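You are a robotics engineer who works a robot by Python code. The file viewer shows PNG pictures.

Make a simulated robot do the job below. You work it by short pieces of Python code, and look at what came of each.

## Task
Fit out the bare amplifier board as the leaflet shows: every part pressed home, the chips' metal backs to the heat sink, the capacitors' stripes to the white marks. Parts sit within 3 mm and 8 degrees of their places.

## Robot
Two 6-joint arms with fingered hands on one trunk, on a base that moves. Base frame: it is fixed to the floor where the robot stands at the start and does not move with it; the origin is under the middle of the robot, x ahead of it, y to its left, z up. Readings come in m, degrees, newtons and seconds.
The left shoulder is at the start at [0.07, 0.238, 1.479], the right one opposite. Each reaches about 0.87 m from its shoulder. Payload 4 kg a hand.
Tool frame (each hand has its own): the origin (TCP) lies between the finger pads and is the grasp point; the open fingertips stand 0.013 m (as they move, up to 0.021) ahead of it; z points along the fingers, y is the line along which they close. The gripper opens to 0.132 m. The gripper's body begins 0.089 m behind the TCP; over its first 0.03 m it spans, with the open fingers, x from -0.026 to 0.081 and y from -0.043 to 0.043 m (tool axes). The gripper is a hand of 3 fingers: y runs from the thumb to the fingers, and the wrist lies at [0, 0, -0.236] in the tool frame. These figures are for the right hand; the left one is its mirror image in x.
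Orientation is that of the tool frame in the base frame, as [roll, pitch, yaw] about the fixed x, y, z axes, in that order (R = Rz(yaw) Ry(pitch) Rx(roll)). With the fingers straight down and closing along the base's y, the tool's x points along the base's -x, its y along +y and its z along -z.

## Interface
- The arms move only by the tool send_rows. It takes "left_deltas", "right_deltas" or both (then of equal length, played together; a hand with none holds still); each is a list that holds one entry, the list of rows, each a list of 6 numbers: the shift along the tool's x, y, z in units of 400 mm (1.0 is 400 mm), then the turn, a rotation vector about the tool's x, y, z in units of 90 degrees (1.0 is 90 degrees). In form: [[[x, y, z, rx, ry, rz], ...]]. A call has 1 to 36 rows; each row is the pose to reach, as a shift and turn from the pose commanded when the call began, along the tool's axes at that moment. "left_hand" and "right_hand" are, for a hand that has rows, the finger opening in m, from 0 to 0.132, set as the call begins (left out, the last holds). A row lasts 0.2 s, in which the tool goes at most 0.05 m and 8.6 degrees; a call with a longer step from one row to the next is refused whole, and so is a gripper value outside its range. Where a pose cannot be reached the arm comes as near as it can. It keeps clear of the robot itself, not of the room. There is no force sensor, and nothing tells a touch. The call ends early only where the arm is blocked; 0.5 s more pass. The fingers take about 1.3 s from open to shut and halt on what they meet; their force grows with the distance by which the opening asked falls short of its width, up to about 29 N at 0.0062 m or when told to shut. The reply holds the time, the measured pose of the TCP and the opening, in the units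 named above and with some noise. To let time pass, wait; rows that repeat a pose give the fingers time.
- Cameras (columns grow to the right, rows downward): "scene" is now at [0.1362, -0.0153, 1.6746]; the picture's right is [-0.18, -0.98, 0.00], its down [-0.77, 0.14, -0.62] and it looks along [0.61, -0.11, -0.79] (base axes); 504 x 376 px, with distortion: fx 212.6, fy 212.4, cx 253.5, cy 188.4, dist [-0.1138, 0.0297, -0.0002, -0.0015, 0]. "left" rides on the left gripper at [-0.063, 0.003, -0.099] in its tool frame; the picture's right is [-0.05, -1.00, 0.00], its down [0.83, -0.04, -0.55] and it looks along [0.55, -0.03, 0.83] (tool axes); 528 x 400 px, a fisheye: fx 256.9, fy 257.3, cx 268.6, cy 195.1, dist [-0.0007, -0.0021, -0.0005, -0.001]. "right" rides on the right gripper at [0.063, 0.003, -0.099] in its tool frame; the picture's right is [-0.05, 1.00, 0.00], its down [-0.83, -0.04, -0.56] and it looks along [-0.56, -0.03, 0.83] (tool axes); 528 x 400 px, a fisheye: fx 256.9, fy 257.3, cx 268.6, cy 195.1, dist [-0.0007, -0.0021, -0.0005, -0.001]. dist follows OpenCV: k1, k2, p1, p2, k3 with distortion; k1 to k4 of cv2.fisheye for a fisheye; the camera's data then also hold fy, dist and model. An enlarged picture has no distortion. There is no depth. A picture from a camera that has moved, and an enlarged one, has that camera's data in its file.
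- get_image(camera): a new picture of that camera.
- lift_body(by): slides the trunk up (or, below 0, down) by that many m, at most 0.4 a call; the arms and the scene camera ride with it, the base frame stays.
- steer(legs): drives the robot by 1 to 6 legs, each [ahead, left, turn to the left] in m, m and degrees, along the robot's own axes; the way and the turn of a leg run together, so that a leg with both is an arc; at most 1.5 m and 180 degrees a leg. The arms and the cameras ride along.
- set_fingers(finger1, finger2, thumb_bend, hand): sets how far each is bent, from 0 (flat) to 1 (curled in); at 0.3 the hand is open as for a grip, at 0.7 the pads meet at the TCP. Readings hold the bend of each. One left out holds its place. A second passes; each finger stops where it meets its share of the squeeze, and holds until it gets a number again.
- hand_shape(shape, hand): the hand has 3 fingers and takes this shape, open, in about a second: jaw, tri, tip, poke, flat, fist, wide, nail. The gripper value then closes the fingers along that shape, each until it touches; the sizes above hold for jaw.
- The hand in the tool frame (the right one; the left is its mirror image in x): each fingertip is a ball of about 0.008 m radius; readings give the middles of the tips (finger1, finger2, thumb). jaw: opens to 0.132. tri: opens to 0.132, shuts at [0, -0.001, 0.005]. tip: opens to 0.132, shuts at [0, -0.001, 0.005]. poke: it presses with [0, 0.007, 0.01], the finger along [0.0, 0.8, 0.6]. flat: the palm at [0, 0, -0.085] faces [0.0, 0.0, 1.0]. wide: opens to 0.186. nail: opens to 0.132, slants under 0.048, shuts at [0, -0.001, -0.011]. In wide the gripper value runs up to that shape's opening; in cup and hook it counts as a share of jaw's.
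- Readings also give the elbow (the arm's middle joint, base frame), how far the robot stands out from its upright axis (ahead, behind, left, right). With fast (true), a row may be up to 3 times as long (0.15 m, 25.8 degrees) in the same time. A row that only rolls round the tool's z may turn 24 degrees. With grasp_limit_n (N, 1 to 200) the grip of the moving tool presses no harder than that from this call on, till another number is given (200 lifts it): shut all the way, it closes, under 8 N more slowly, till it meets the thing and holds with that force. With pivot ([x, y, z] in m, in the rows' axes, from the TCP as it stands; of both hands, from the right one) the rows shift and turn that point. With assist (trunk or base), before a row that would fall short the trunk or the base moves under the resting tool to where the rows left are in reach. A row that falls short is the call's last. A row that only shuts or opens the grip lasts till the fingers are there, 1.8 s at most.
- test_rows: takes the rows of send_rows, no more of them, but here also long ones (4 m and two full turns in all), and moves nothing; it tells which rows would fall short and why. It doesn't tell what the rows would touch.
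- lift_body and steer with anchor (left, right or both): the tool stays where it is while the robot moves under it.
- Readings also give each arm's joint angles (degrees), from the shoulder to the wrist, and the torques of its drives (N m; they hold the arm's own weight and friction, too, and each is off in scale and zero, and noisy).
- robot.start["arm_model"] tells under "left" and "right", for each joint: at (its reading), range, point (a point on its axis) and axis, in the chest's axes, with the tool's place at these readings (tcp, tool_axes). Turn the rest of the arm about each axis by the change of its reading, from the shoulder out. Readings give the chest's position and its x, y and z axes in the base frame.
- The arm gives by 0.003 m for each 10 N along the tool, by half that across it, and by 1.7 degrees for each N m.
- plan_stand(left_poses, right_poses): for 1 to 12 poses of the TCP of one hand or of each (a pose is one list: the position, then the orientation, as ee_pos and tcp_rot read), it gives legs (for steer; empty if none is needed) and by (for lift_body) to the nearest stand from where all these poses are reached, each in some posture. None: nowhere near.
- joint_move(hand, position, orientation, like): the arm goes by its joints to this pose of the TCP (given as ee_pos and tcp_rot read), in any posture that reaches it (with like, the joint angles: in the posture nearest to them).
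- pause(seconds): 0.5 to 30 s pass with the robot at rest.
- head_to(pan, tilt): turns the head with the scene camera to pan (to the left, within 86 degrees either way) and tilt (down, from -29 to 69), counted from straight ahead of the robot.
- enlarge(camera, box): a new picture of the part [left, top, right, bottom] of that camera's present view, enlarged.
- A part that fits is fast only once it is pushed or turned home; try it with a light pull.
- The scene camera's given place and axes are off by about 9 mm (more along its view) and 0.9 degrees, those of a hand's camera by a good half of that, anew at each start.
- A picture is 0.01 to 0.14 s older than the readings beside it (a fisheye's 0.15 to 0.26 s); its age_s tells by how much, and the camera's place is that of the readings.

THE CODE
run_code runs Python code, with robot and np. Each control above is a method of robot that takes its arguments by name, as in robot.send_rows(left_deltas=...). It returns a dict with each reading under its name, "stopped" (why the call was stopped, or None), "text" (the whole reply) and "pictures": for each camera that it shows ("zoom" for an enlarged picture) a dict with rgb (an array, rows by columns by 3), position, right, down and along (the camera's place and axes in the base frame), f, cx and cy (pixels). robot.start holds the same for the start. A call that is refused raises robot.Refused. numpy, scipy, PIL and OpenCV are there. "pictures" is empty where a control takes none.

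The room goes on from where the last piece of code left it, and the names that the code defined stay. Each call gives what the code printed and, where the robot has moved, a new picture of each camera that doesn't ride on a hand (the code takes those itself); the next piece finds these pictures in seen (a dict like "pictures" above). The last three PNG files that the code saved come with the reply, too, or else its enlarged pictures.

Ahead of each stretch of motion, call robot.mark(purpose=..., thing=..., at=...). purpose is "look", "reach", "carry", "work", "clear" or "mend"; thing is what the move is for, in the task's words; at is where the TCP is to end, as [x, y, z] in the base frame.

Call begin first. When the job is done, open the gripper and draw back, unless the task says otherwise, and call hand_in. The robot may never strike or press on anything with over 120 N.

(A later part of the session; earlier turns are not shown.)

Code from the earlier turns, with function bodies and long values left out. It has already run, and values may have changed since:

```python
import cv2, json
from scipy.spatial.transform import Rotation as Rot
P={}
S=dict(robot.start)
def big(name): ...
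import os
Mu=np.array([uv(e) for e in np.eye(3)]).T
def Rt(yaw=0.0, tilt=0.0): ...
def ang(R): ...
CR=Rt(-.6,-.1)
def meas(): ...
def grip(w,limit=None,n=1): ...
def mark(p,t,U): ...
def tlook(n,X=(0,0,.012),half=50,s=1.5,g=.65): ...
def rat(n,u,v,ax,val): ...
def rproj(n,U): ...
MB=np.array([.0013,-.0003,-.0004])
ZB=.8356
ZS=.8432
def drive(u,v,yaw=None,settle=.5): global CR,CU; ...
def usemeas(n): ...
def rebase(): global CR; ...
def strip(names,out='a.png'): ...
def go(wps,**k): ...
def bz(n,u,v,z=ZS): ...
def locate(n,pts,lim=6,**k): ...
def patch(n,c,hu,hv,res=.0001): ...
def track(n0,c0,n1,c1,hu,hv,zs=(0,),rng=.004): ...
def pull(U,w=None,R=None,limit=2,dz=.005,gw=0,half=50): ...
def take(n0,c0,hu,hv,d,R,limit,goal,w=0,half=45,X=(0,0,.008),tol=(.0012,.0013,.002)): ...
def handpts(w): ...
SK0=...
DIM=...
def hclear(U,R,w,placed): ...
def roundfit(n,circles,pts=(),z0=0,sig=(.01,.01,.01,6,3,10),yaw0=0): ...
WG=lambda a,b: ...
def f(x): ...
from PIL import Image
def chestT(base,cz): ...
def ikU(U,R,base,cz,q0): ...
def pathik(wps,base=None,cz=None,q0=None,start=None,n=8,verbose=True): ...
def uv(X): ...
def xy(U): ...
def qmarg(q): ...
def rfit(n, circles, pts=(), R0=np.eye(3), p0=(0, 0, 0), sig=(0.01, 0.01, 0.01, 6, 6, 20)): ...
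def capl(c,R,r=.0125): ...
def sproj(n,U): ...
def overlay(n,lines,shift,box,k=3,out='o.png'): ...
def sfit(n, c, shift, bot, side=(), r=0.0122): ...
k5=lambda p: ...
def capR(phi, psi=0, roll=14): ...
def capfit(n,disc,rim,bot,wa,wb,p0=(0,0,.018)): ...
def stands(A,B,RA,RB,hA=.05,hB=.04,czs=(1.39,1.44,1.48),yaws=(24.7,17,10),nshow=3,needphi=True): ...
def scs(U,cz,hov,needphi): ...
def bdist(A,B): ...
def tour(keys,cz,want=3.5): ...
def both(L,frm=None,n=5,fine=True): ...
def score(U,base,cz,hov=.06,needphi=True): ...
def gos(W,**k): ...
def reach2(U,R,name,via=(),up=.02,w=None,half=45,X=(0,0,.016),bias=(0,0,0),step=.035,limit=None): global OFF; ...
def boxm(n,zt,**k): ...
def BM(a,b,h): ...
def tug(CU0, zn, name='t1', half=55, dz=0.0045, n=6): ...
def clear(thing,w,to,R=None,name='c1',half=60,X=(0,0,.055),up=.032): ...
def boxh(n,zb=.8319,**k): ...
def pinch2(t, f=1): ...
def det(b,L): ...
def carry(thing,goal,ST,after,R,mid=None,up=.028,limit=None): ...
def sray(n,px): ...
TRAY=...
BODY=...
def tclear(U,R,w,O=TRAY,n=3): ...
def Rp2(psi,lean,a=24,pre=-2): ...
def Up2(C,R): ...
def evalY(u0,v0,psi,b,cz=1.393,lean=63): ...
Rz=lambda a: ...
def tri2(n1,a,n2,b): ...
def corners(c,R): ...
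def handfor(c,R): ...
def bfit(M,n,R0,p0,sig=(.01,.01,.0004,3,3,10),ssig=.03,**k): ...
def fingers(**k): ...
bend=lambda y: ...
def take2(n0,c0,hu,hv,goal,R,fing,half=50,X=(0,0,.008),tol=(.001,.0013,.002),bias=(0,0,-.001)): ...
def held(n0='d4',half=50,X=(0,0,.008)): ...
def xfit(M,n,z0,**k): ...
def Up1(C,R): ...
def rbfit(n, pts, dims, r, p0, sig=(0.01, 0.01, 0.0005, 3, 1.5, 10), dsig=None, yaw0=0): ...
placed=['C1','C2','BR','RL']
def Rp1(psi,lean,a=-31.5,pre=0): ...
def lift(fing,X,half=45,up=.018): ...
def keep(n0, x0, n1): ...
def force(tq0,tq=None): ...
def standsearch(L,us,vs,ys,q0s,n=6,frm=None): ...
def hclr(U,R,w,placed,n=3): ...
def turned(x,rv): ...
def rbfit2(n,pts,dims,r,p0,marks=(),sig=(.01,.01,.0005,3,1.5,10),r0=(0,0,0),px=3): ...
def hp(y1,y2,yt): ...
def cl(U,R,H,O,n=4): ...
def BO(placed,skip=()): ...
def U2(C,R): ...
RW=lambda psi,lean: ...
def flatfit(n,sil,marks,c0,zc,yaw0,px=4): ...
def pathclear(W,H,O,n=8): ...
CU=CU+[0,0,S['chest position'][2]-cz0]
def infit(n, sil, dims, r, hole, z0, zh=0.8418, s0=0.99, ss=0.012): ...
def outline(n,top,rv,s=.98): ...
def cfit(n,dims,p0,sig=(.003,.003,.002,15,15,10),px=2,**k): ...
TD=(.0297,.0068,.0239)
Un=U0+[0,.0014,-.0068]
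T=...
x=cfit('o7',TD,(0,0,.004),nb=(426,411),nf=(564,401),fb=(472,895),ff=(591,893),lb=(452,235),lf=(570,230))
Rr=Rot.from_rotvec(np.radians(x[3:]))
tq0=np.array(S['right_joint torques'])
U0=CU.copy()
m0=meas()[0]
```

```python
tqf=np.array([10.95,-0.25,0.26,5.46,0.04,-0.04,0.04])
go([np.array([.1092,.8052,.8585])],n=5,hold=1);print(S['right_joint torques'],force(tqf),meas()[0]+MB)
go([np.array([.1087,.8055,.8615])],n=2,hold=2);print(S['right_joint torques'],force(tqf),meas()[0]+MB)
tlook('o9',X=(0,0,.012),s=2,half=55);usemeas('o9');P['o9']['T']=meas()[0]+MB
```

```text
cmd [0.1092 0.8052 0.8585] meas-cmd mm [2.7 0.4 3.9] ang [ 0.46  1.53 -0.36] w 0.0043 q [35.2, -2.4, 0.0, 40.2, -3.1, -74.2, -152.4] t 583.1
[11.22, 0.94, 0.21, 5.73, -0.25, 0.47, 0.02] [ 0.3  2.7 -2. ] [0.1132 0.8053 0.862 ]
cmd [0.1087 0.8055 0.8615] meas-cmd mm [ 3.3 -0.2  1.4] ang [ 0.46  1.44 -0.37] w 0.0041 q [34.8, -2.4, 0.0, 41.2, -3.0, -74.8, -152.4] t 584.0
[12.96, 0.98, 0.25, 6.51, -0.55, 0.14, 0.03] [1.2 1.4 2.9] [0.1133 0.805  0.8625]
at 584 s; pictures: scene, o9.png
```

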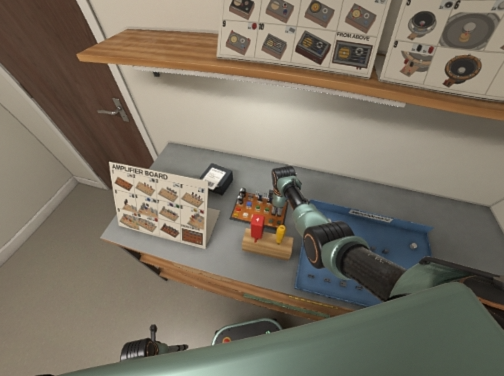

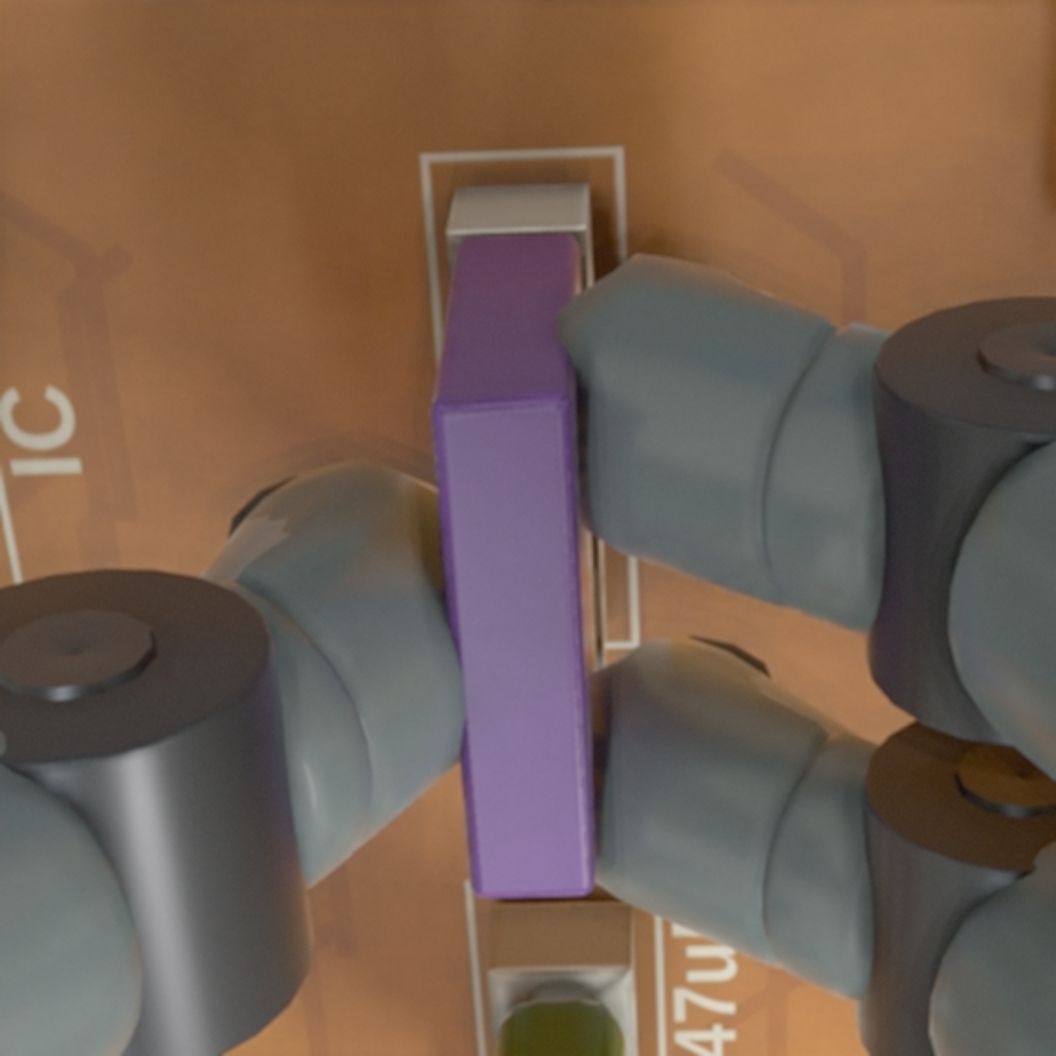

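```python
go([np.array([.1084,.8058,.8635])],n=1,hold=1);print(S['right_joint torques'],force(tqf),meas()[0]+MB)
if (meas()[0]+MB)[2]<.8642:
    go([np.array([.1083,.8059,.8655])],n=1,hold=2);print(S['right_joint torques'],force(tqf),meas()[0]+MB)
tlook('o10',X=(0,0,.012),s=1,half=55);usemeas('o10');P['o10']['T']=meas()[0]+MB
```

```text
cmd [0.1084 0.8058 0.8635] meas-cmd mm [5.  0.3 1.1] ang [ 0.51  1.39 -0.36] w 0.0039 q [34.5, -2.4, 0.0, 41.7, -3.0, -75.1, -152.4] t 584.5
[13.64, 1.45, 0.27, 7.39, -0.53, -0.05, 0.01] [2.2 0.9 5.7] [0.1147 0.8058 0.8642]
cmd [0.1083 0.8059 0.8655] meas-cmd mm [ 4.6 -0.   0.2] ang [ 0.49  1.43 -0.34] w 0.0036 q [34.2, -2.5, 0.0, 42.7, -3.1, -75.7, -152.4] t 585.4
[15.02, -0.37, 0.3, 7.38, -0.27, 0.25, 0.04] [-0.4  1.1  6.2] [0.1142 0.8056 0.8653]
at 585 s; pictures: scene, o10.png
```

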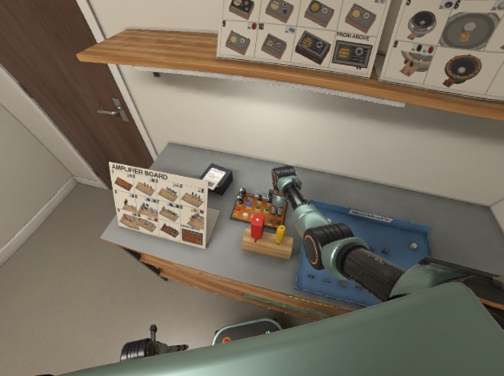

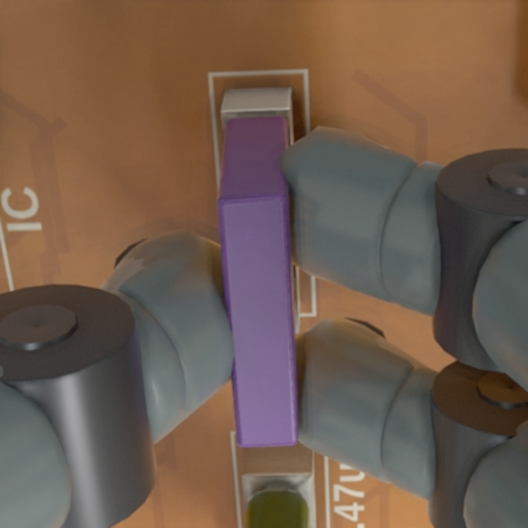

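```python
go([np.array([.1098,.8048,.856]),np.array([.1128,.8022,.8440])],n=6,hold=1,blend=.002);print(force(tqf),meas()[0]+MB)
mark('clear','purple tone part in TONE',(.125,.795,.915))
go([np.array([.1094,.8050,.8578])],n=3,hold=1,quiet=True);print(force(tqf),meas()[0]+MB)
print(cl(meas()[0]+MB+[0,-.0015,0],CR,np.vstack([hp(.0135,.0135,-.014),BODY]),BO(placed,['board','TONE'])))
go([CU+[0,-.0012,0]],grip=.011,n=1,hold=0,quiet=True)
gos([(CU+[0,-.0005,.024],CR),(np.array([.12,.79,.912]),CR)],n=5,hold=1,blend=.008)
tlook('c3',X=(0,0,.05),half=60,s=2);usemeas('c3');P['c3']['T']=meas()[0]+MB;print(P['c3']['T'])
```

```text
cmd [0.1128 0.8022 0.844 ] meas-cmd mm [-0.6  4.  17.4] ang [ 0.47  2.29 -0.04] w 0.0049 q [35.5, -2.3, 0.0, 38.9, -2.9, -72.6, -152.4] t 586.9
[  0.3   4.2 -19.7] [0.1135 0.8059 0.861 ]
[ 0.5  1.7 -1.5] [0.1136 0.8057 0.8628]
tab3:1.3#10 clip3:2.7#8 sink:9.8#9 chip3:10.2#5
cmd [0.12  0.79  0.912] meas-cmd mm [ 4.  -0.1  3.5] ang [ 0.4   1.59 -0.39] w 0.0104 q [26.8, -2.5, 0.0, 63.6, -3.3, -89.1, -153.4] t 589.8
[0.1253 0.7896 0.9151]
at 590 s; pictures: scene, c3.png
```

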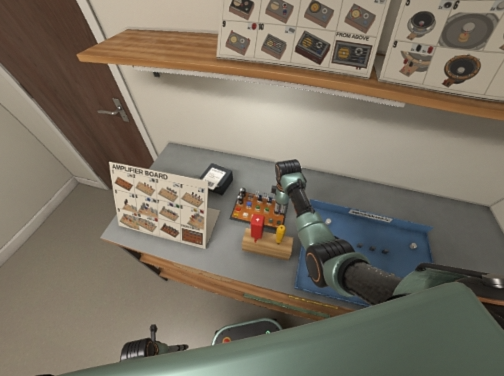

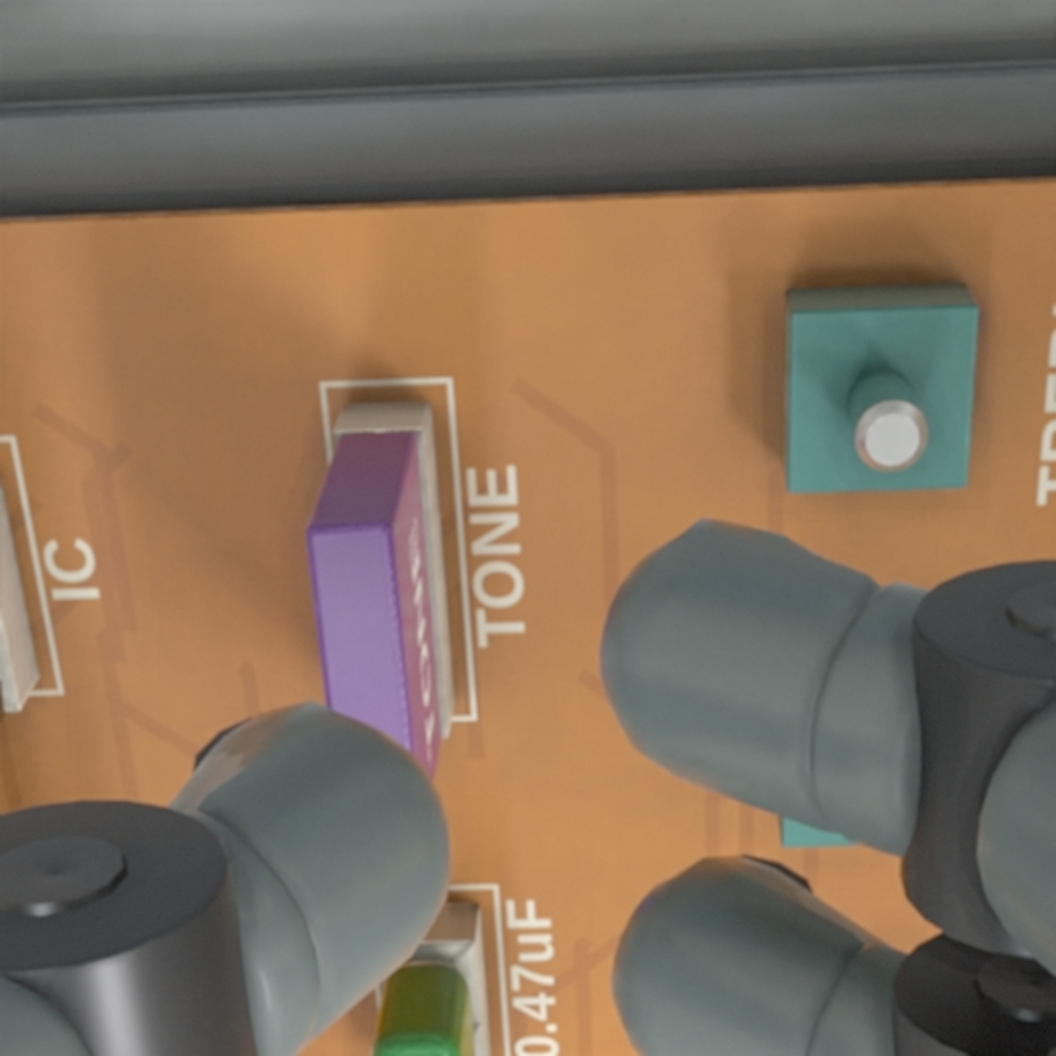

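```python
if 'TONE' not in placed: placed.append('TONE')
DIM['TONE']=(.0297,.0068,.8671);DIM['A3']=DIM['A1']=(.019,.0065,.8594);SK0['A3']=(-.0579,.7788)
Ot={k:v for k,v in TRAY.items() if k not in('gA','gB','tone')}
RE=lambda psi,lean: Rp2(psi,lean,a=20.3,pre=0)
Hh=np.vstack([hp(.021,.021,-.0215),BODY])
for lean in(-5,0,5):
    R=RE(-90,lean);print(lean,'A3',cl(U2((-.0579,.7788,.8535),R),R,Hh,BO(placed,['board','A3'])),'| A1',cl(U2((-.0577,.7485,.8535),R),R,Hh,BO(placed+['A3'],['board','A1'])),'| tray',cl(U2((.4221,.645,.8421),R),R,Hh,{k:v for k,v in Ot.items() if k!='f3'}))
R=RE(-90,0);Uk=U2((.4221,.645,.8421),R);Uq=U2((-.0579,.7788,.8535),R)
qa=[-25,45,0,90,45,-65,-80];qb=[35,-4,0,50,0,-85,-90]
standsearch([(Uk,R),(Uk+[0,0,.035],R),(Uq,R),(Uq+[0,0,.045],R)],np.arange(-.02,.14,.02),np.arange(.12,.22,.02),(22,26,30,34),[qa,qa,qb,qb],n=6)
```

```text
-5 A3 A1:5.2#21 O1:10.0#0 RL:12.2#5 C2:17.5#3 | A1 O1:6.0#0 A3:19.7#2 O2:37.1#4 RL:40.6#8 | tray hf3:6.4#0 floor:9.6#0 oA:10.3#48 hoA:20.2#45
0 A3 A1:3.2#21 O1:10.1#0 RL:13.4#4 C2:18.2#2 | A1 O1:6.1#0 A3:19.9#0 O2:37.4#4 RL:42.6#6 | tray hf3:6.5#0 floor:9.6#21 oA:10.1#48 hoA:19.9#45
5 A3 A1:1.4#21 O1:10.1#0 RL:14.6#4 C2:18.4#0 | A1 O1:6.2#0 A3:19.9#0 O2:37.6#4 RL:44.1#5 | tray hf3:6.6#0 floor:7.5#21 oA:9.8#48 hoA:19.7#45
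7.4 [25.6 14.5 12.3 12.2] [ 0.08  0.16 34.  ] [[-40.0, 58.0, 0.0, 86.0, 61.0, -48.0, -81.0], [-51.0, 72.0, 0.0, 93.0, 68.0, -40.0, -71.0], [39.0, -1.0, 0.0, 32.0, -1.0, -71.0, -76.0], [34.0, -1.0, 0.0, 49.0, -1.0, -83.0, -76.0]]
7.1 [23.4 12.7  9.6  9.3] [ 0.1   0.18 34.  ] [[-43.0, 57.0, 0.0, 92.0, 56.0, -48.0, -75.0], [-53.0, 71.0, 0.0, 98.0, 62.0, -40.0, -64.0], [37.0, -3.0, 0.0, 35.0, -3.0, -73.0, -73.0], [33.0, -4.0, 0.0, 51.0, -3.0, -84.0, -74.0]]
7.1 [32.6 24.  10.   9.8] [ 0.06  0.16 30.  ] [[-33.0, 55.0, 0.0, 84.0, 59.0, -53.0, -87.0], [-42.0, 66.0, 0.0, 91.0, 66.0, -48.0, -80.0], [42.0, -3.0, 0.0, 27.0, -2.0, -69.0, -77.0], [36.0, -3.0, 0.0, 46.0, -3.0, -82.0, -78.0]]
7.1 [23.8 10.9 13.9 14. ] [ 0.06  0.16 34.  ] [[-42.0, 60.0, 0.0, 84.0, 65.0, -45.0, -84.0], [-55.0, 75.0, 0.0, 91.0, 73.0, -35.0, -74.0], [35.0, 1.0, 0.0, 40.0, 1.0, -75.0, -77.0], [31.0, 1.0, 0.0, 54.0, 1.0, -85.0, -77.0]]
7.0 [26.3 15.  10.5 10.3] [ 0.04  0.18 30.  ] [[-40.0, 59.0, 0.0, 85.0, 63.0, -48.0, -87.0], [-51.0, 72.0, 0.0, 92.0, 70.0, -40.0, -78.0], [31.0, -2.0, 0.0, 45.0, -2.0, -77.0, -79.0], [28.0, -3.0, 0.0, 58.0, -2.0, -87.0, -79.0]]
7.0 [31.2 21.5 11.6 11.5] [ 0.04  0.16 30.  ] [[-35.0, 57.0, 0.0, 81.0, 63.0, -51.0, -90.0], [-45.0, 68.0, 0.0, 88.0, 70.0, -45.0, -82.0], [37.0, -1.0, 0.0, 36.0, -1.0, -73.0, -79.0], [33.0, -2.0, 0.0, 52.0, -1.0, -84.0, -79.0]]
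at 590 s; pictures: none, as the robot has not moved
```

```python
Rk=RE(-90.7,-3);Uk=U2((.4221,.645,.8425),Rk)
mark('reach','red fuse',Uk)
drive(.05,.17,30.)
rebase();OFF=meas()[0]+MB-CU
W=[(np.array([.2,.775,.925]),Rt(-35,0)),(Uk+[-.04,.04,.06],Rk),(Uk+[0,0,.018],Rk)]
print(pathclear(W,Hh,{**BO(placed),**Ot}))
reach2(Uk+[0,0,.018],Rk,'q1',via=W[:2],up=.015,w=.026,half=50,X=(0,0,.016),limit=16)
```

```text
base [ 0.0519  0.171  29.9   ] cmd [-0.0422  0.7729  0.912 ] meas-cmd mm [-0.5 -1.1  2.9] ang [ 4.56  1.59 -0.4 ] w 0.0104 q [26.7, -2.5, 0.0, 63.9, -3.3, -89.2, -153.4] t 591.7
[(9.4, 'f3:9.4#0'), (11.3, 'f3:11.3#0'), (16.3, 'f3:16.3#0')]
cmd [0.4229 0.6409 0.8628] meas-cmd mm [-0.5 -3.5  5.3] ang [-70.46  -2.37  -1.79] w 0.0258 q [-40.6, 63.1, 0.0, 88.0, 66.2, -51.1, -82.9] t 596.3
TCP [0.4237 0.6371 0.8677]
at 596 s; pictures: scene, q1.png
```

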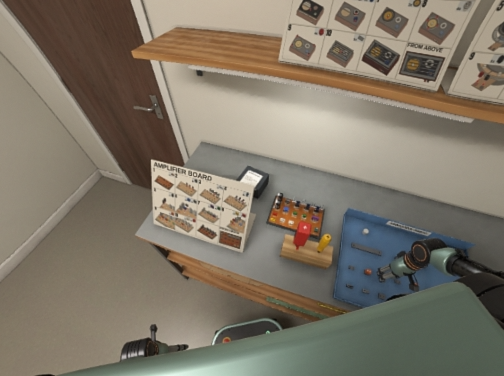

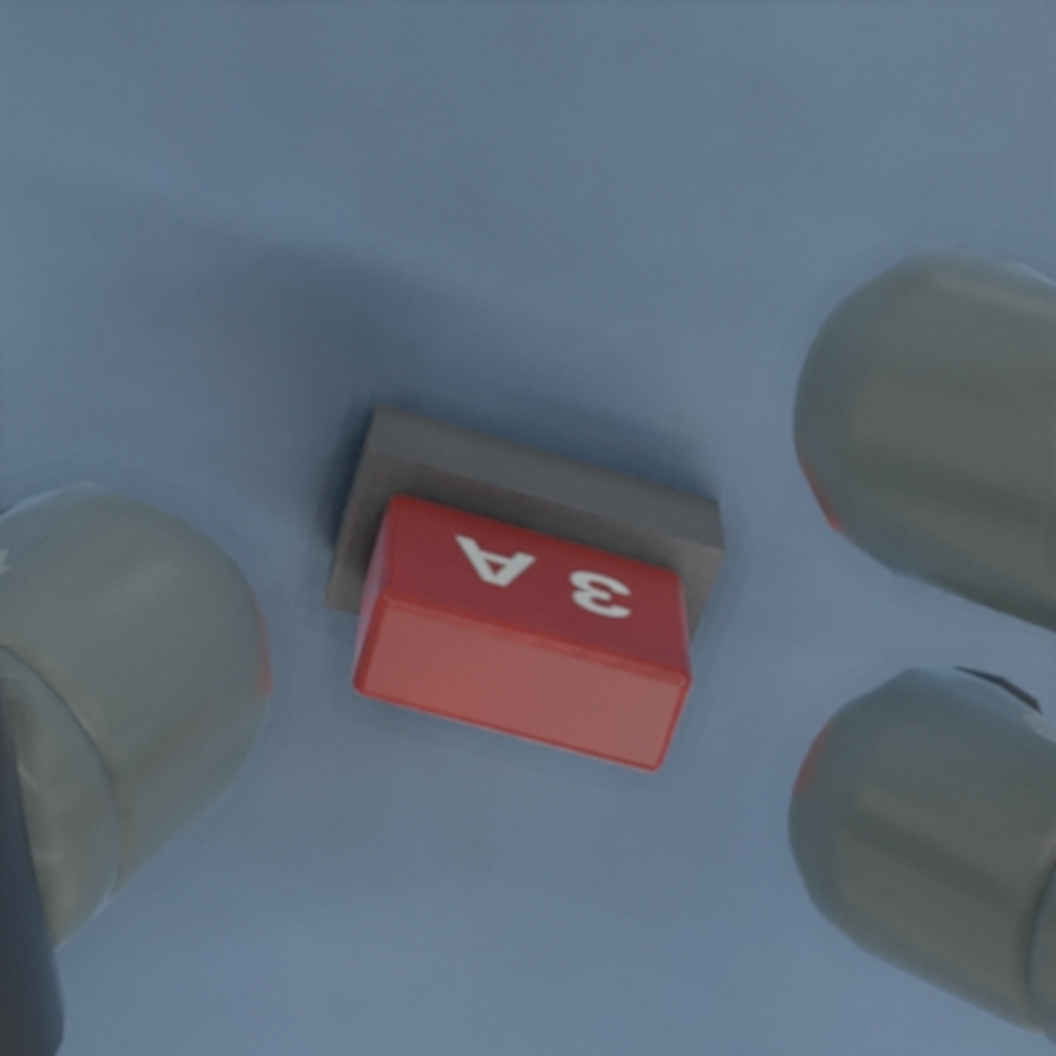

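```python
def boxf(n,zb=.8319,**k):
    # seen from the front: front foot corners lf, mf give the front face, which gives the height
    T=P[n]['T'];vf=np.mean([rat(n,*k[a],'z',zb-T[2])[1] for a in('lf','mf')]);zt=np.mean([rat(n,*k[a],'v',vf)[2] for a in('nf','ff')])+T[2]
    return boxm(n,round(zt,4),**{a:b for a,b in k.items() if a in('nb','nf','fb','ff')}),zt
c,zt=boxf('q1',nf=(384,597),nb=(352,692),ff=(692,675),fb=(658,773),lf=(394,492),mf=(681,573))
print('holder',bz('q1',366,447,.8318),bz('q1',724,550,.8318),bz('q1',326,604,.8318),bz('q1',376,404,.8245),bz('q1',718,501,.8245))
tc=np.array([[-.012,.016,.005],[0,-.0165,.004]])@(Mu@P['q1']['CR']).T;print(tc,tc.mean(0),np.degrees(np.arctan2(*(tc[1]-tc[0])[1::-1])))
```

```text
q1 z 0.8466 centre [0.4211 0.6471 0.8466] rel mm [ -2.6  10.  -21.1] size 18.5 6.6 yaw 0.2
holder [0.4328 0.6414] [0.4096 0.6417] [0.4326 0.6524] [0.4326 0.6413] [0.4096 0.6415]
[[-0.0191  0.0057 -0.0053]
 [ 0.0156  0.0053 -0.0042]] [-0.0018  0.0055 -0.0048] -0.6559117096980135
at 596 s; pictures: none, as the robot has not moved
```

```python
d=np.array([-.0008,.0042,-.0200]);m0=meas()[0]
gos([CU+d*[1,1,.4],CU+d],step=.008,blend=.004,hold=2);tlook('q2',X=(0,0,.008),s=2,half=50);usemeas('q2');P['q2']['T']=meas()[0]+MB
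```

```text
cmd [0.4221 0.6451 0.8428] meas-cmd mm [ 0.4 -2.   5. ] ang [-70.46  -2.38  -1.78] w 0.0258 q [-34.2, 56.5, 0.0, 82.8, 62.2, -54.7, -87.9] t 597.8
at 598 s; pictures: scene, q2.png
```

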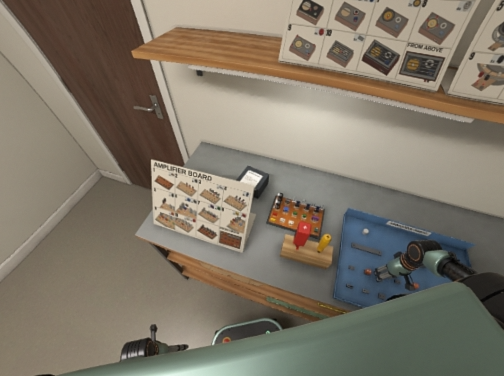

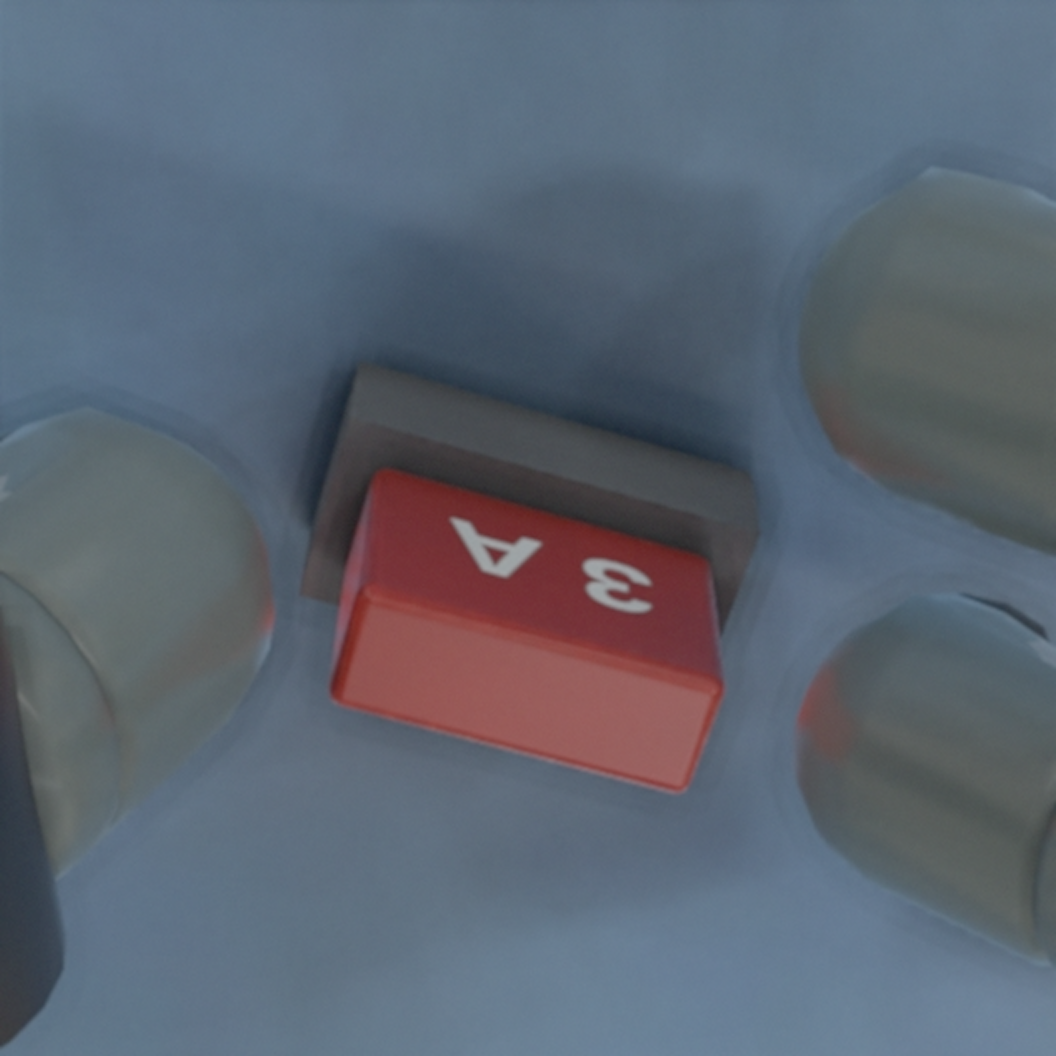

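```python
c,zt=boxf('q2',nf=(367,586),nb=(329,699),ff=(725,682),fb=(684,796),lf=(378,466),mf=(709,560))
tc=np.array([[-.012,.016,.005],[0,-.0165,.004]])@(Mu@P['q2']['CR']).T;print(tc,tc.mean(0))
```

```text
q2 z 0.846 centre [0.4225 0.6474 0.846 ] rel mm [-1.3  4.6 -1.4] size 18.7 6.8 yaw -0.8
[[-0.0191  0.0057 -0.0053]
 [ 0.0156  0.0053 -0.0042]] [-0.0018  0.0055 -0.0048]
at 598 s; pictures: none, as the robot has not moved
```

```python
m0=meas()[0];go([CU+[.0004,-.0011,-.0015]],n=1,hold=2);tlook('d2',X=(0,0,.008),s=1,half=50);usemeas('d2')
q,c2=track('q2',c,'d2',c+(m0-meas()[0]),.011,.005);print(q,(c2*1000).round(1),((meas()[0]-m0)*1000).round(1))
assert abs(c2[1]-.0058)<.0016
fingers(finger2=.678,thumb_bend=.664);tlook('d3',X=(0,0,.008),s=1,half=50);usemeas('d3')
gos([CU+[0,0,.016]],n=4,hold=1);print(S['right_fingertips'])
tlook('q3',X=(0,0,.008),s=2,half=50);usemeas('q3');P['q3']['T']=meas()[0]+MB;strip(['d2','d3'])
```

```text
cmd [0.4225 0.644  0.8413] meas-cmd mm [ 0.4 -2.4  4.1] ang [-70.46  -2.4   -1.78] w 0.0258 q [-34.2, 56.1, 0.0, 82.6, 61.9, -54.6, -88.1] t 598.5
0.96862453 [-1.7  6.   0.9] [ 0.4 -1.5 -2.4]
tips [[0.0124, 0.0213, 0.005], [-0.0121, 0.0129, 0.0066], [-0.0002, -0.0164, 0.0048]] [0.62, 0.67, 0.66] w 0.0247 t 599.7
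cmd [0.4225 0.644  0.8573] meas-cmd mm [ 1.4 -2.2  3.1] ang [-70.38  -2.4   -1.81] w 0.0238 q [-37.8, 60.6, 0.0, 85.8, 65.0, -52.8, -85.2] t 600.9
[[0.0124, 0.0213, 0.005], [-0.0126, 0.0139, 0.007], [0.0003, -0.016, 0.0043]]
at 601 s; pictures: scene, q3.png, a.png
```

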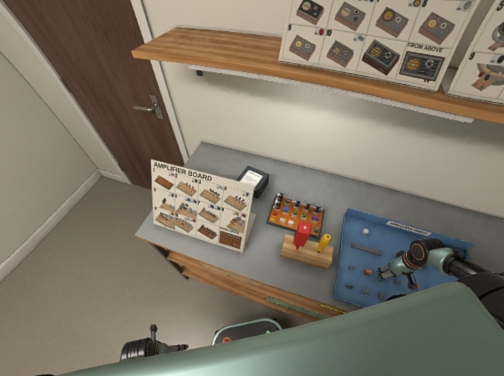

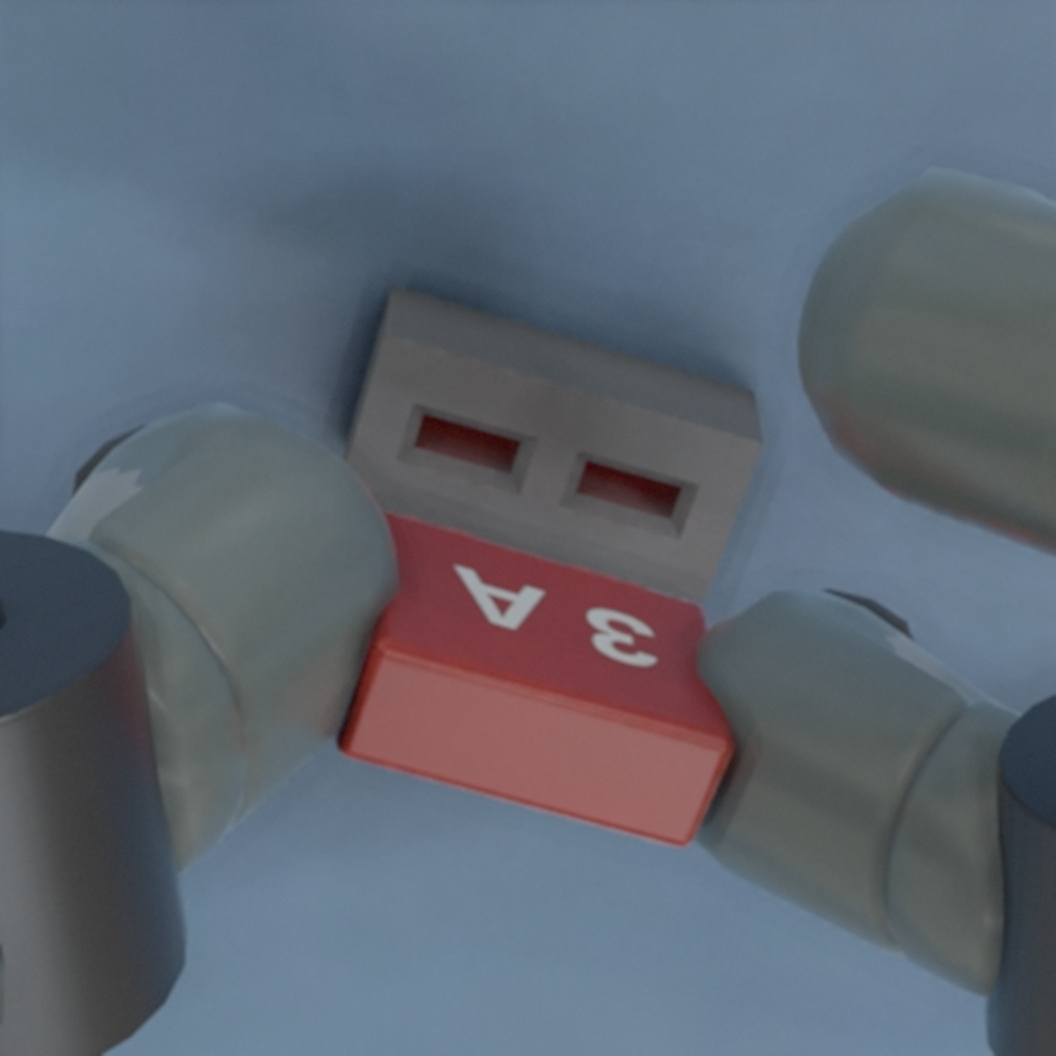

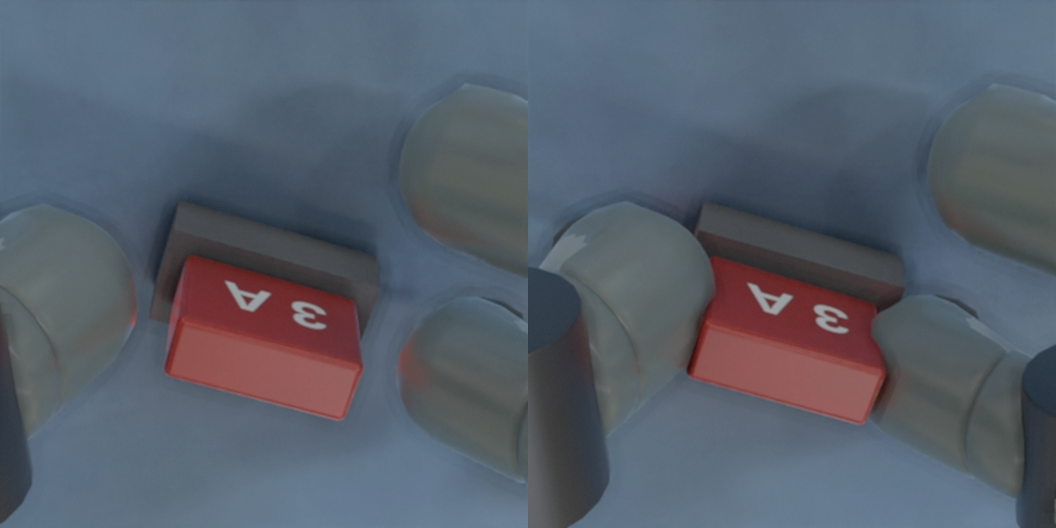

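```python
FD=(.0186,.0067,.0145)
xq=cfit('q3',FD,(-.0017,.006,.001),sig=(.002,.002,.001,15,15,10),nf=(378,637),nb=(337,750),ff=(735,738),fb=(688,848),mf=(704,606))
y,D=turned(xq,[-xq[3]*.7,-xq[4]*.7,.25-xq[5]]);Rq=D@CR;Rr=Rot.from_rotvec(np.radians(y[3:]));Uq=np.array([-.0579,.7788,.8432])-(y[:3]+Rr.apply([0,0,-.0145]));print(Uq,ang(Rq),y[3:])
Hh=np.vstack([hp(.021,.014,-.016),BODY]);print(cl(Uq,Rq,Hh,BO(placed,['board','A3'])))
mark('carry','red fuse to its 3 A socket',Uq)
OFF=np.array([.001,-.001,.003])
W=[(CU+OFF+[-.015,.015,.04],CR),(np.array([.25,.785,.925]),Rq),(np.array([0,.782,.92]),Rq),(Uq+[0,0,.04],Rq),(Uq+[0,0,.013],Rq)]
print(pathclear(W,Hh,{**BO(placed),**Ot}));pathik([(a-OFF,b) for a,b in W],n=4)
gos([(a-OFF,b) for a,b in W],blend=.04,hold=3,step=.04)
tlook('q4',X=(0,0,.016),s=2,half=55);usemeas('q4');P['q4']['T']=meas()[0]+MB;print(P['q4']['T'],S['right_fingertips'],S['right_joint torques']);tqf=np.array(S['right_joint torques'])
```

```text
q3 pos mm [-2.1  6.   1.2] rot [ 0.7 -2.9 -3.1] rms px 0.6
[-0.0557  0.7729  0.8564] [-67.0055  -4.2668  -0.4211] [ 0.253  -0.8694  0.2495]
A1:2.8#21 O1:10.8#0 RL:13.5#6 C2:16.5#6
[(5.6, 'f3:5.6#0'), (10.1, 'f3:10.1#0'), (13.9, 'A3:13.9#0')]
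 at [0.407 0.659 0.897] q [-39.  68.   0.  91.  69. -54. -80.] err 0.0 clr 0.228 elbow [0.507 0.452 1.339]
 at [0.249 0.786 0.922] q [  8.  36.   0.  75.  39. -89. -92.] err 0.0 clr 0.16 elbow [0.354 0.502 1.201]
 at [-0.001  0.783  0.917] q [ 29.   4.   0.  60.   7. -91. -85.] err 0.0 clr 0.081 elbow [0.152 0.518 1.187]
 at [-0.057  0.774  0.893] q [ 35.  -2.   0.  46.   2. -83. -82.] err 0.0 clr 0.064 elbow [0.11  0.526 1.208]
 at [-0.057  0.774  0.866] q [ 38.  -2.   0.  36.   2. -76. -83.] err 0.0 clr 0.058 elbow [0.105 0.537 1.219]
 min [-39.  -2.   0.  36.   2. -94. -92.] max [ 38.  68.   0.  91.  69. -54. -80.] maxstep 14.0 err 0.0 clr 0.058
cmd [-0.0567  0.7739  0.8664] meas-cmd mm [ 0.5 -2.6  4.1] ang [-66.82  -4.09  -0.25] w 0.0236 q [34.4, -1.5, 0.0, 43.1, 2.2, -79.3, -82.7] t 605.6
[-0.0549  0.771   0.8701] [[0.0124, 0.0213, 0.005], [-0.0126, 0.0139, 0.007], [0.0003, -0.016, 0.0043]] [10.94, 0.3, 0.3, 5.52, 0.23, -0.14, 0.0]
at 606 s; pictures: scene, q4.png
```

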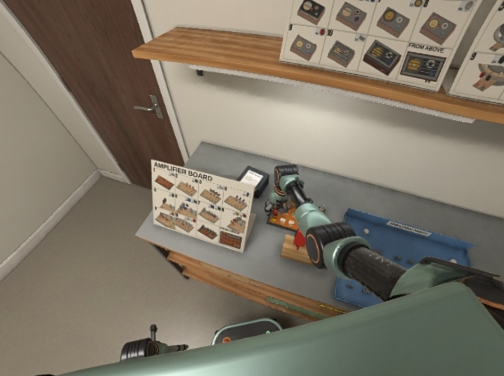

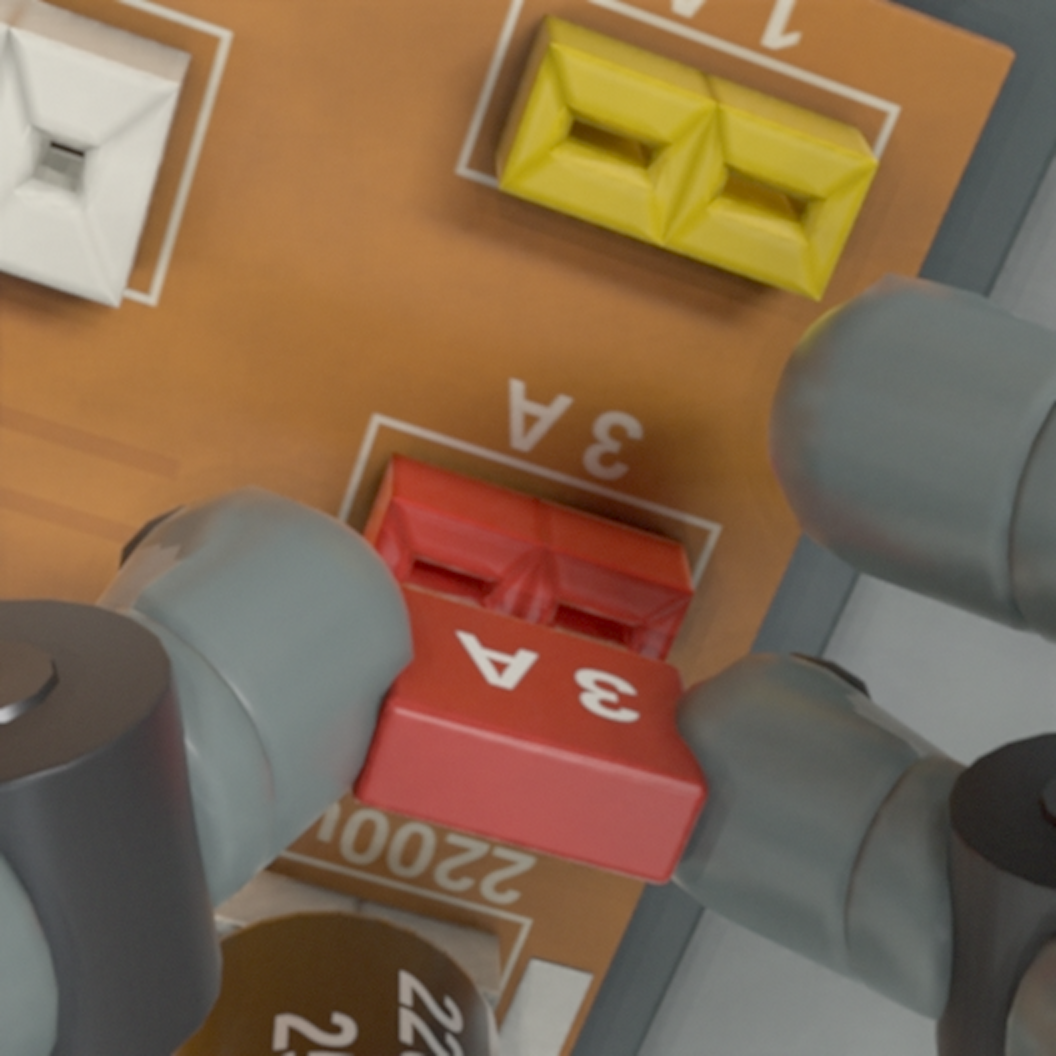

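```python
T=locate('q4',[((-.0455,.7726,ZB),(376,416)),((-.0703,.7726,ZB),(718,528)),((-.0293,.7697,ZB),(155,303)),((-.0293,.752,ZB),(230,35)),((-.0689,.807,ZB),(529,920))])
for nm,p,z in[('A3 fr',(393,501),ZS),('A3 fl',(694,593),ZS),('A3 base fr',(394,453),ZB),('A3 base fl',(684,544),ZB),('A3 slot r front',(412,558),.842),('A3 slot l front',(633,627),.842),
 ('A1 out br',(460,172),ZB),('A1 out fl',(897,108),ZB),('A1 fr',(553,48),ZS),('A1 fl',(879,161),ZS),('A1 br',(499,186),ZS),('A1 bl',(820,300),ZS),('A1 slot',(574,117),.842),('A1 slot',(806,203),.842),('O1 fl',(183,82),ZS),('O1 bl',(120,306),ZS),('O1 hole',(62,168),.8424)]: print(nm,bz('q4',*p,z).round(4))
x=cfit('q4',FD,y[:3],sig=(.001,.001,.001,15,15,10),nf=(391,701),nb=(355,797),ff=(706,788),fb=(668,885),mf=(680,669))
Rr=Rot.from_rotvec(np.radians(x[3:]));print('foot',x[:3]+Rr.apply([0,0,-.0145])+T,'tips',x[:3]+Rr.apply([0,0,-.0205])+T)
```

```text
q4 TCP in board frame [-0.0542  0.7708  0.8717] minus reading [ 0.8 -0.2  1.6] minus cmd [ 2.5 -3.1  5.3] rms 1.8
A3 fr [-0.0475  0.7748]
A3 fl [-0.0685  0.7746]
A3 base fr [-0.0473  0.7746]
A3 base fl [-0.0684  0.7744]
A3 slot r front [-0.05    0.7788]
A3 slot l front [-0.0658  0.7788]
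A1 out br [-0.0454  0.7552]
A1 out fl [-0.0701  0.7421]
A1 fr [-0.0474  0.7445]
A1 fl [-0.0684  0.7441]
A1 br [-0.0471  0.7533]
A1 bl [-0.0684  0.7533]
A1 slot [-0.0502  0.7481]
A1 slot [-0.0655  0.7482]
O1 fl [-0.0276  0.7537]
O1 bl [-0.0276  0.768 ]
O1 hole [-0.0221  0.7612]
q4 pos mm [-2.6  6.5  0.3] rot [-0.1 -1.1  0.4] rms px 1.7
foot [-0.0565  0.7773  0.8575] tips [-0.0564  0.7773  0.8515]
at 606 s; pictures: none, as the robot has not moved
```

```python
SK0['A3']=(-.058,.7791);SK0['A1']=(-.0579,.7488)
d=np.array([-.0015,.0012,-.0075])
gos([CU+d*[1,1,.3],CU+d],step=.004,blend=.002,hold=2)
tlook('q5',X=(0,0,.016),s=2,half=55);usemeas('q5');P['q5']['T']=meas()[0]+MB;print(P['q5']['T'],force(tqf))
def relocate(n0,n1,pts,hw=22):
    # find the landmarks of n0 again in n1 by their look, then locate n1
    A=cv2.cvtColor(np.asarray(Image.open(n0+'.png').convert('RGB')) if os.path.exists(n0+'.png') else np.uint8(big(n0)),cv2.COLOR_RGB2GRAY);B=cv2.cvtColor(np.asarray(Image.open(n1+'.png').convert('RGB')),cv2.COLOR_RGB2GRAY);out=[]
    for M,(a,b) in pts:
        g=np.array([a,b])+rproj(n1,np.array(M)-P[n1]['T'])[0]-rproj(n0,np.array(M)-P[n0]['T'])[0];a,b=int(a),int(b);ga,gb=int(g[0]),int(g[1]);w=hw+55
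        if min(a,b)<hw or max(a,b)>1055-hw or min(ga,gb)<hw or max(ga,gb)>1055-hw: continue
        x0,y0=max(0,ga-w),max(0,gb-w);r=cv2.matchTemplate(B[y0:gb+w+1,x0:ga+w+1],A[b-hw:b+hw+1,a-hw:a+hw+1],cv2.TM_CCOEFF_NORMED);j,i=np.unravel_index(r.argmax(),r.shape)
        if r.max()>.8: out.append((M,(x0+i+hw,y0+j+hw)))
    print(len(out),'marks',[o[1] for o in out]);return locate(n1,out),out
L4=[((-.0455,.7726,ZB),(376,416)),((-.0703,.7726,ZB),(718,528)),((-.0293,.7697,ZB),(155,303)),((-.0454,.7552,ZB),(460,172)),((-.0701,.7421,ZB),(897,108)),((-.0689,.807,ZB),(529,920))]
T,L5=relocate('q4','q5',L4)
x5=keep('q4',x,'q5');Rr=Rot.from_rotvec(np.radians(x5[3:]));print('foot',x5[:3]+Rr.apply([0,0,-.0145])+T,'tips',x5[:3]+Rr.apply([0,0,-.0205])+T)
```

```text
cmd [-0.0582  0.7751  0.8589] meas-cmd mm [-0.3 -1.4  4.9] ang [-66.84  -4.12  -0.19] w 0.0236 q [36.1, -1.6, 0.0, 38.8, 2.2, -76.7, -82.7] t 607.1
[-0.0572  0.7734  0.8635] [-1.4 -0.7 -0.6]
6 marks [(np.int64(352), np.int64(421)), (np.int64(711), np.int64(538)), (np.int64(118), np.int64(303)), (np.int64(439), np.int64(165)), (np.int64(899), np.int64(97)), (np.int64(514), np.int64(946))]
q5 TCP in board frame [-0.0562  0.7726  0.8646] minus reading [ 1.  -0.8  1.1] minus cmd [ 2.  -2.5  5.6] rms 1.8
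foot [-0.0586  0.7791  0.8503] tips [-0.0585  0.7791  0.8443]
at 607 s; pictures: scene, q5.png
```

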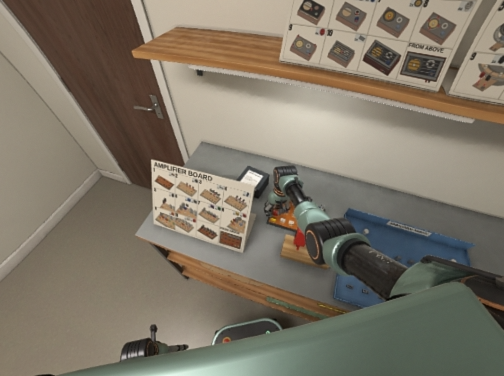

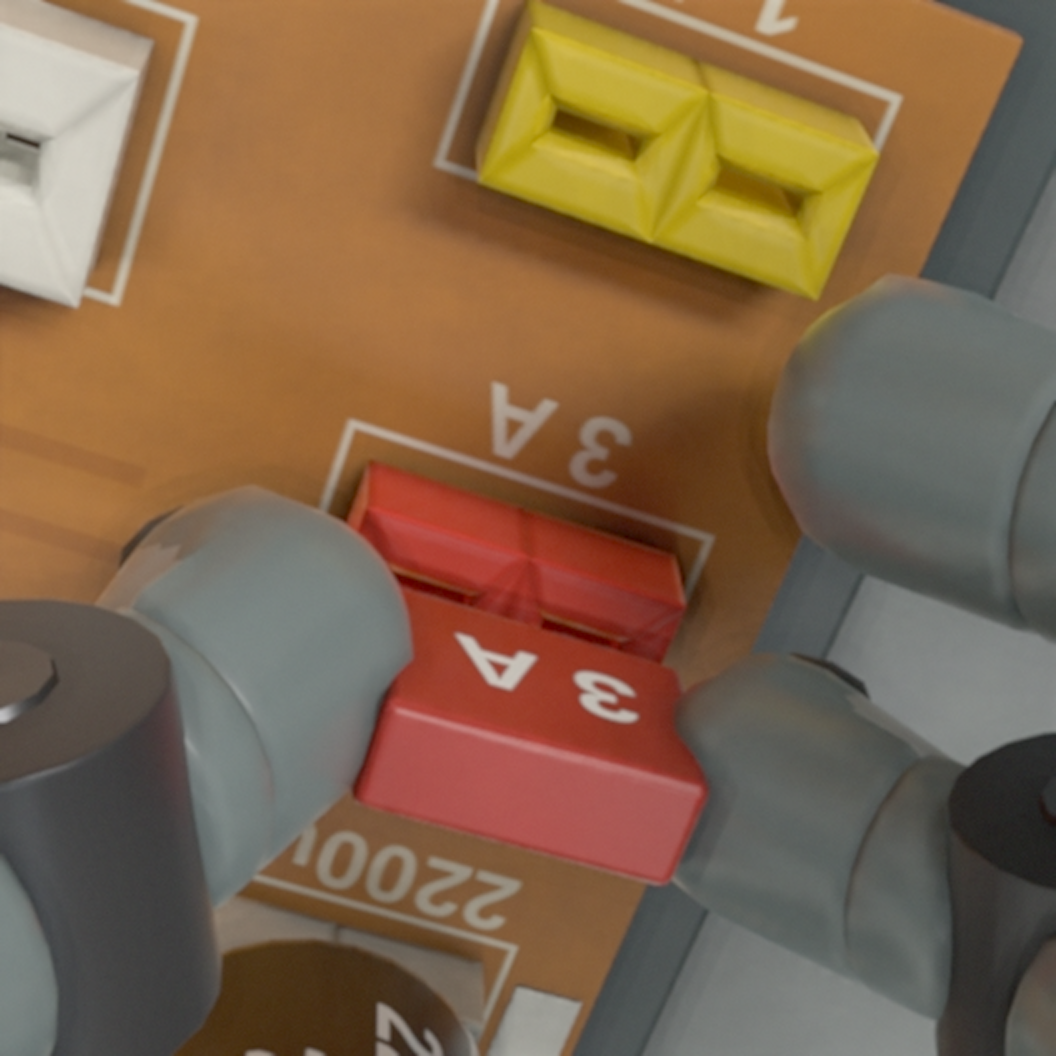

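```python
mark('work','red fuse into its socket',T+[0,0,-.007])
U0=CU.copy();tq0=np.array(S['right_joint torques'])
go([U0+[.0004,0,-.0038],U0+[.0004,0,-.0038]+np.array([.26,-.22,-1])*.010],n=8,hold=2,blend=.002)
print(S['right_fingertips'],force(tq0))
tlook('q6',X=(0,0,.016),s=2,half=55);usemeas('q6');P['q6']['T']=meas()[0]+MB;T,L6=relocate('q5','q6',L5)
```

```text
cmd [-0.0552  0.7729  0.8451] meas-cmd mm [-2.6 -1.1  7.9] ang [-66.91  -4.29   0.1 ] w 0.0245 q [36.9, -1.4, 0.0, 35.1, 2.7, -73.7, -83.1] t 609.6
[[0.0118, 0.0218, 0.0039], [-0.0118, 0.0133, 0.0048], [-0.0003, -0.016, 0.005]] [ 3.5  0.1 -4.1]
3 marks [(np.int64(98), np.int64(410)), (np.int64(440), np.int64(265)), (np.int64(929), np.int64(192))]
q6 TCP in board frame [-0.0552  0.7702  0.8531] minus reading [ 1.3 -1.4  0.4] minus cmd [-0.  -2.7  7.9] rms 0.9
at 610 s; pictures: scene, q6.png
```

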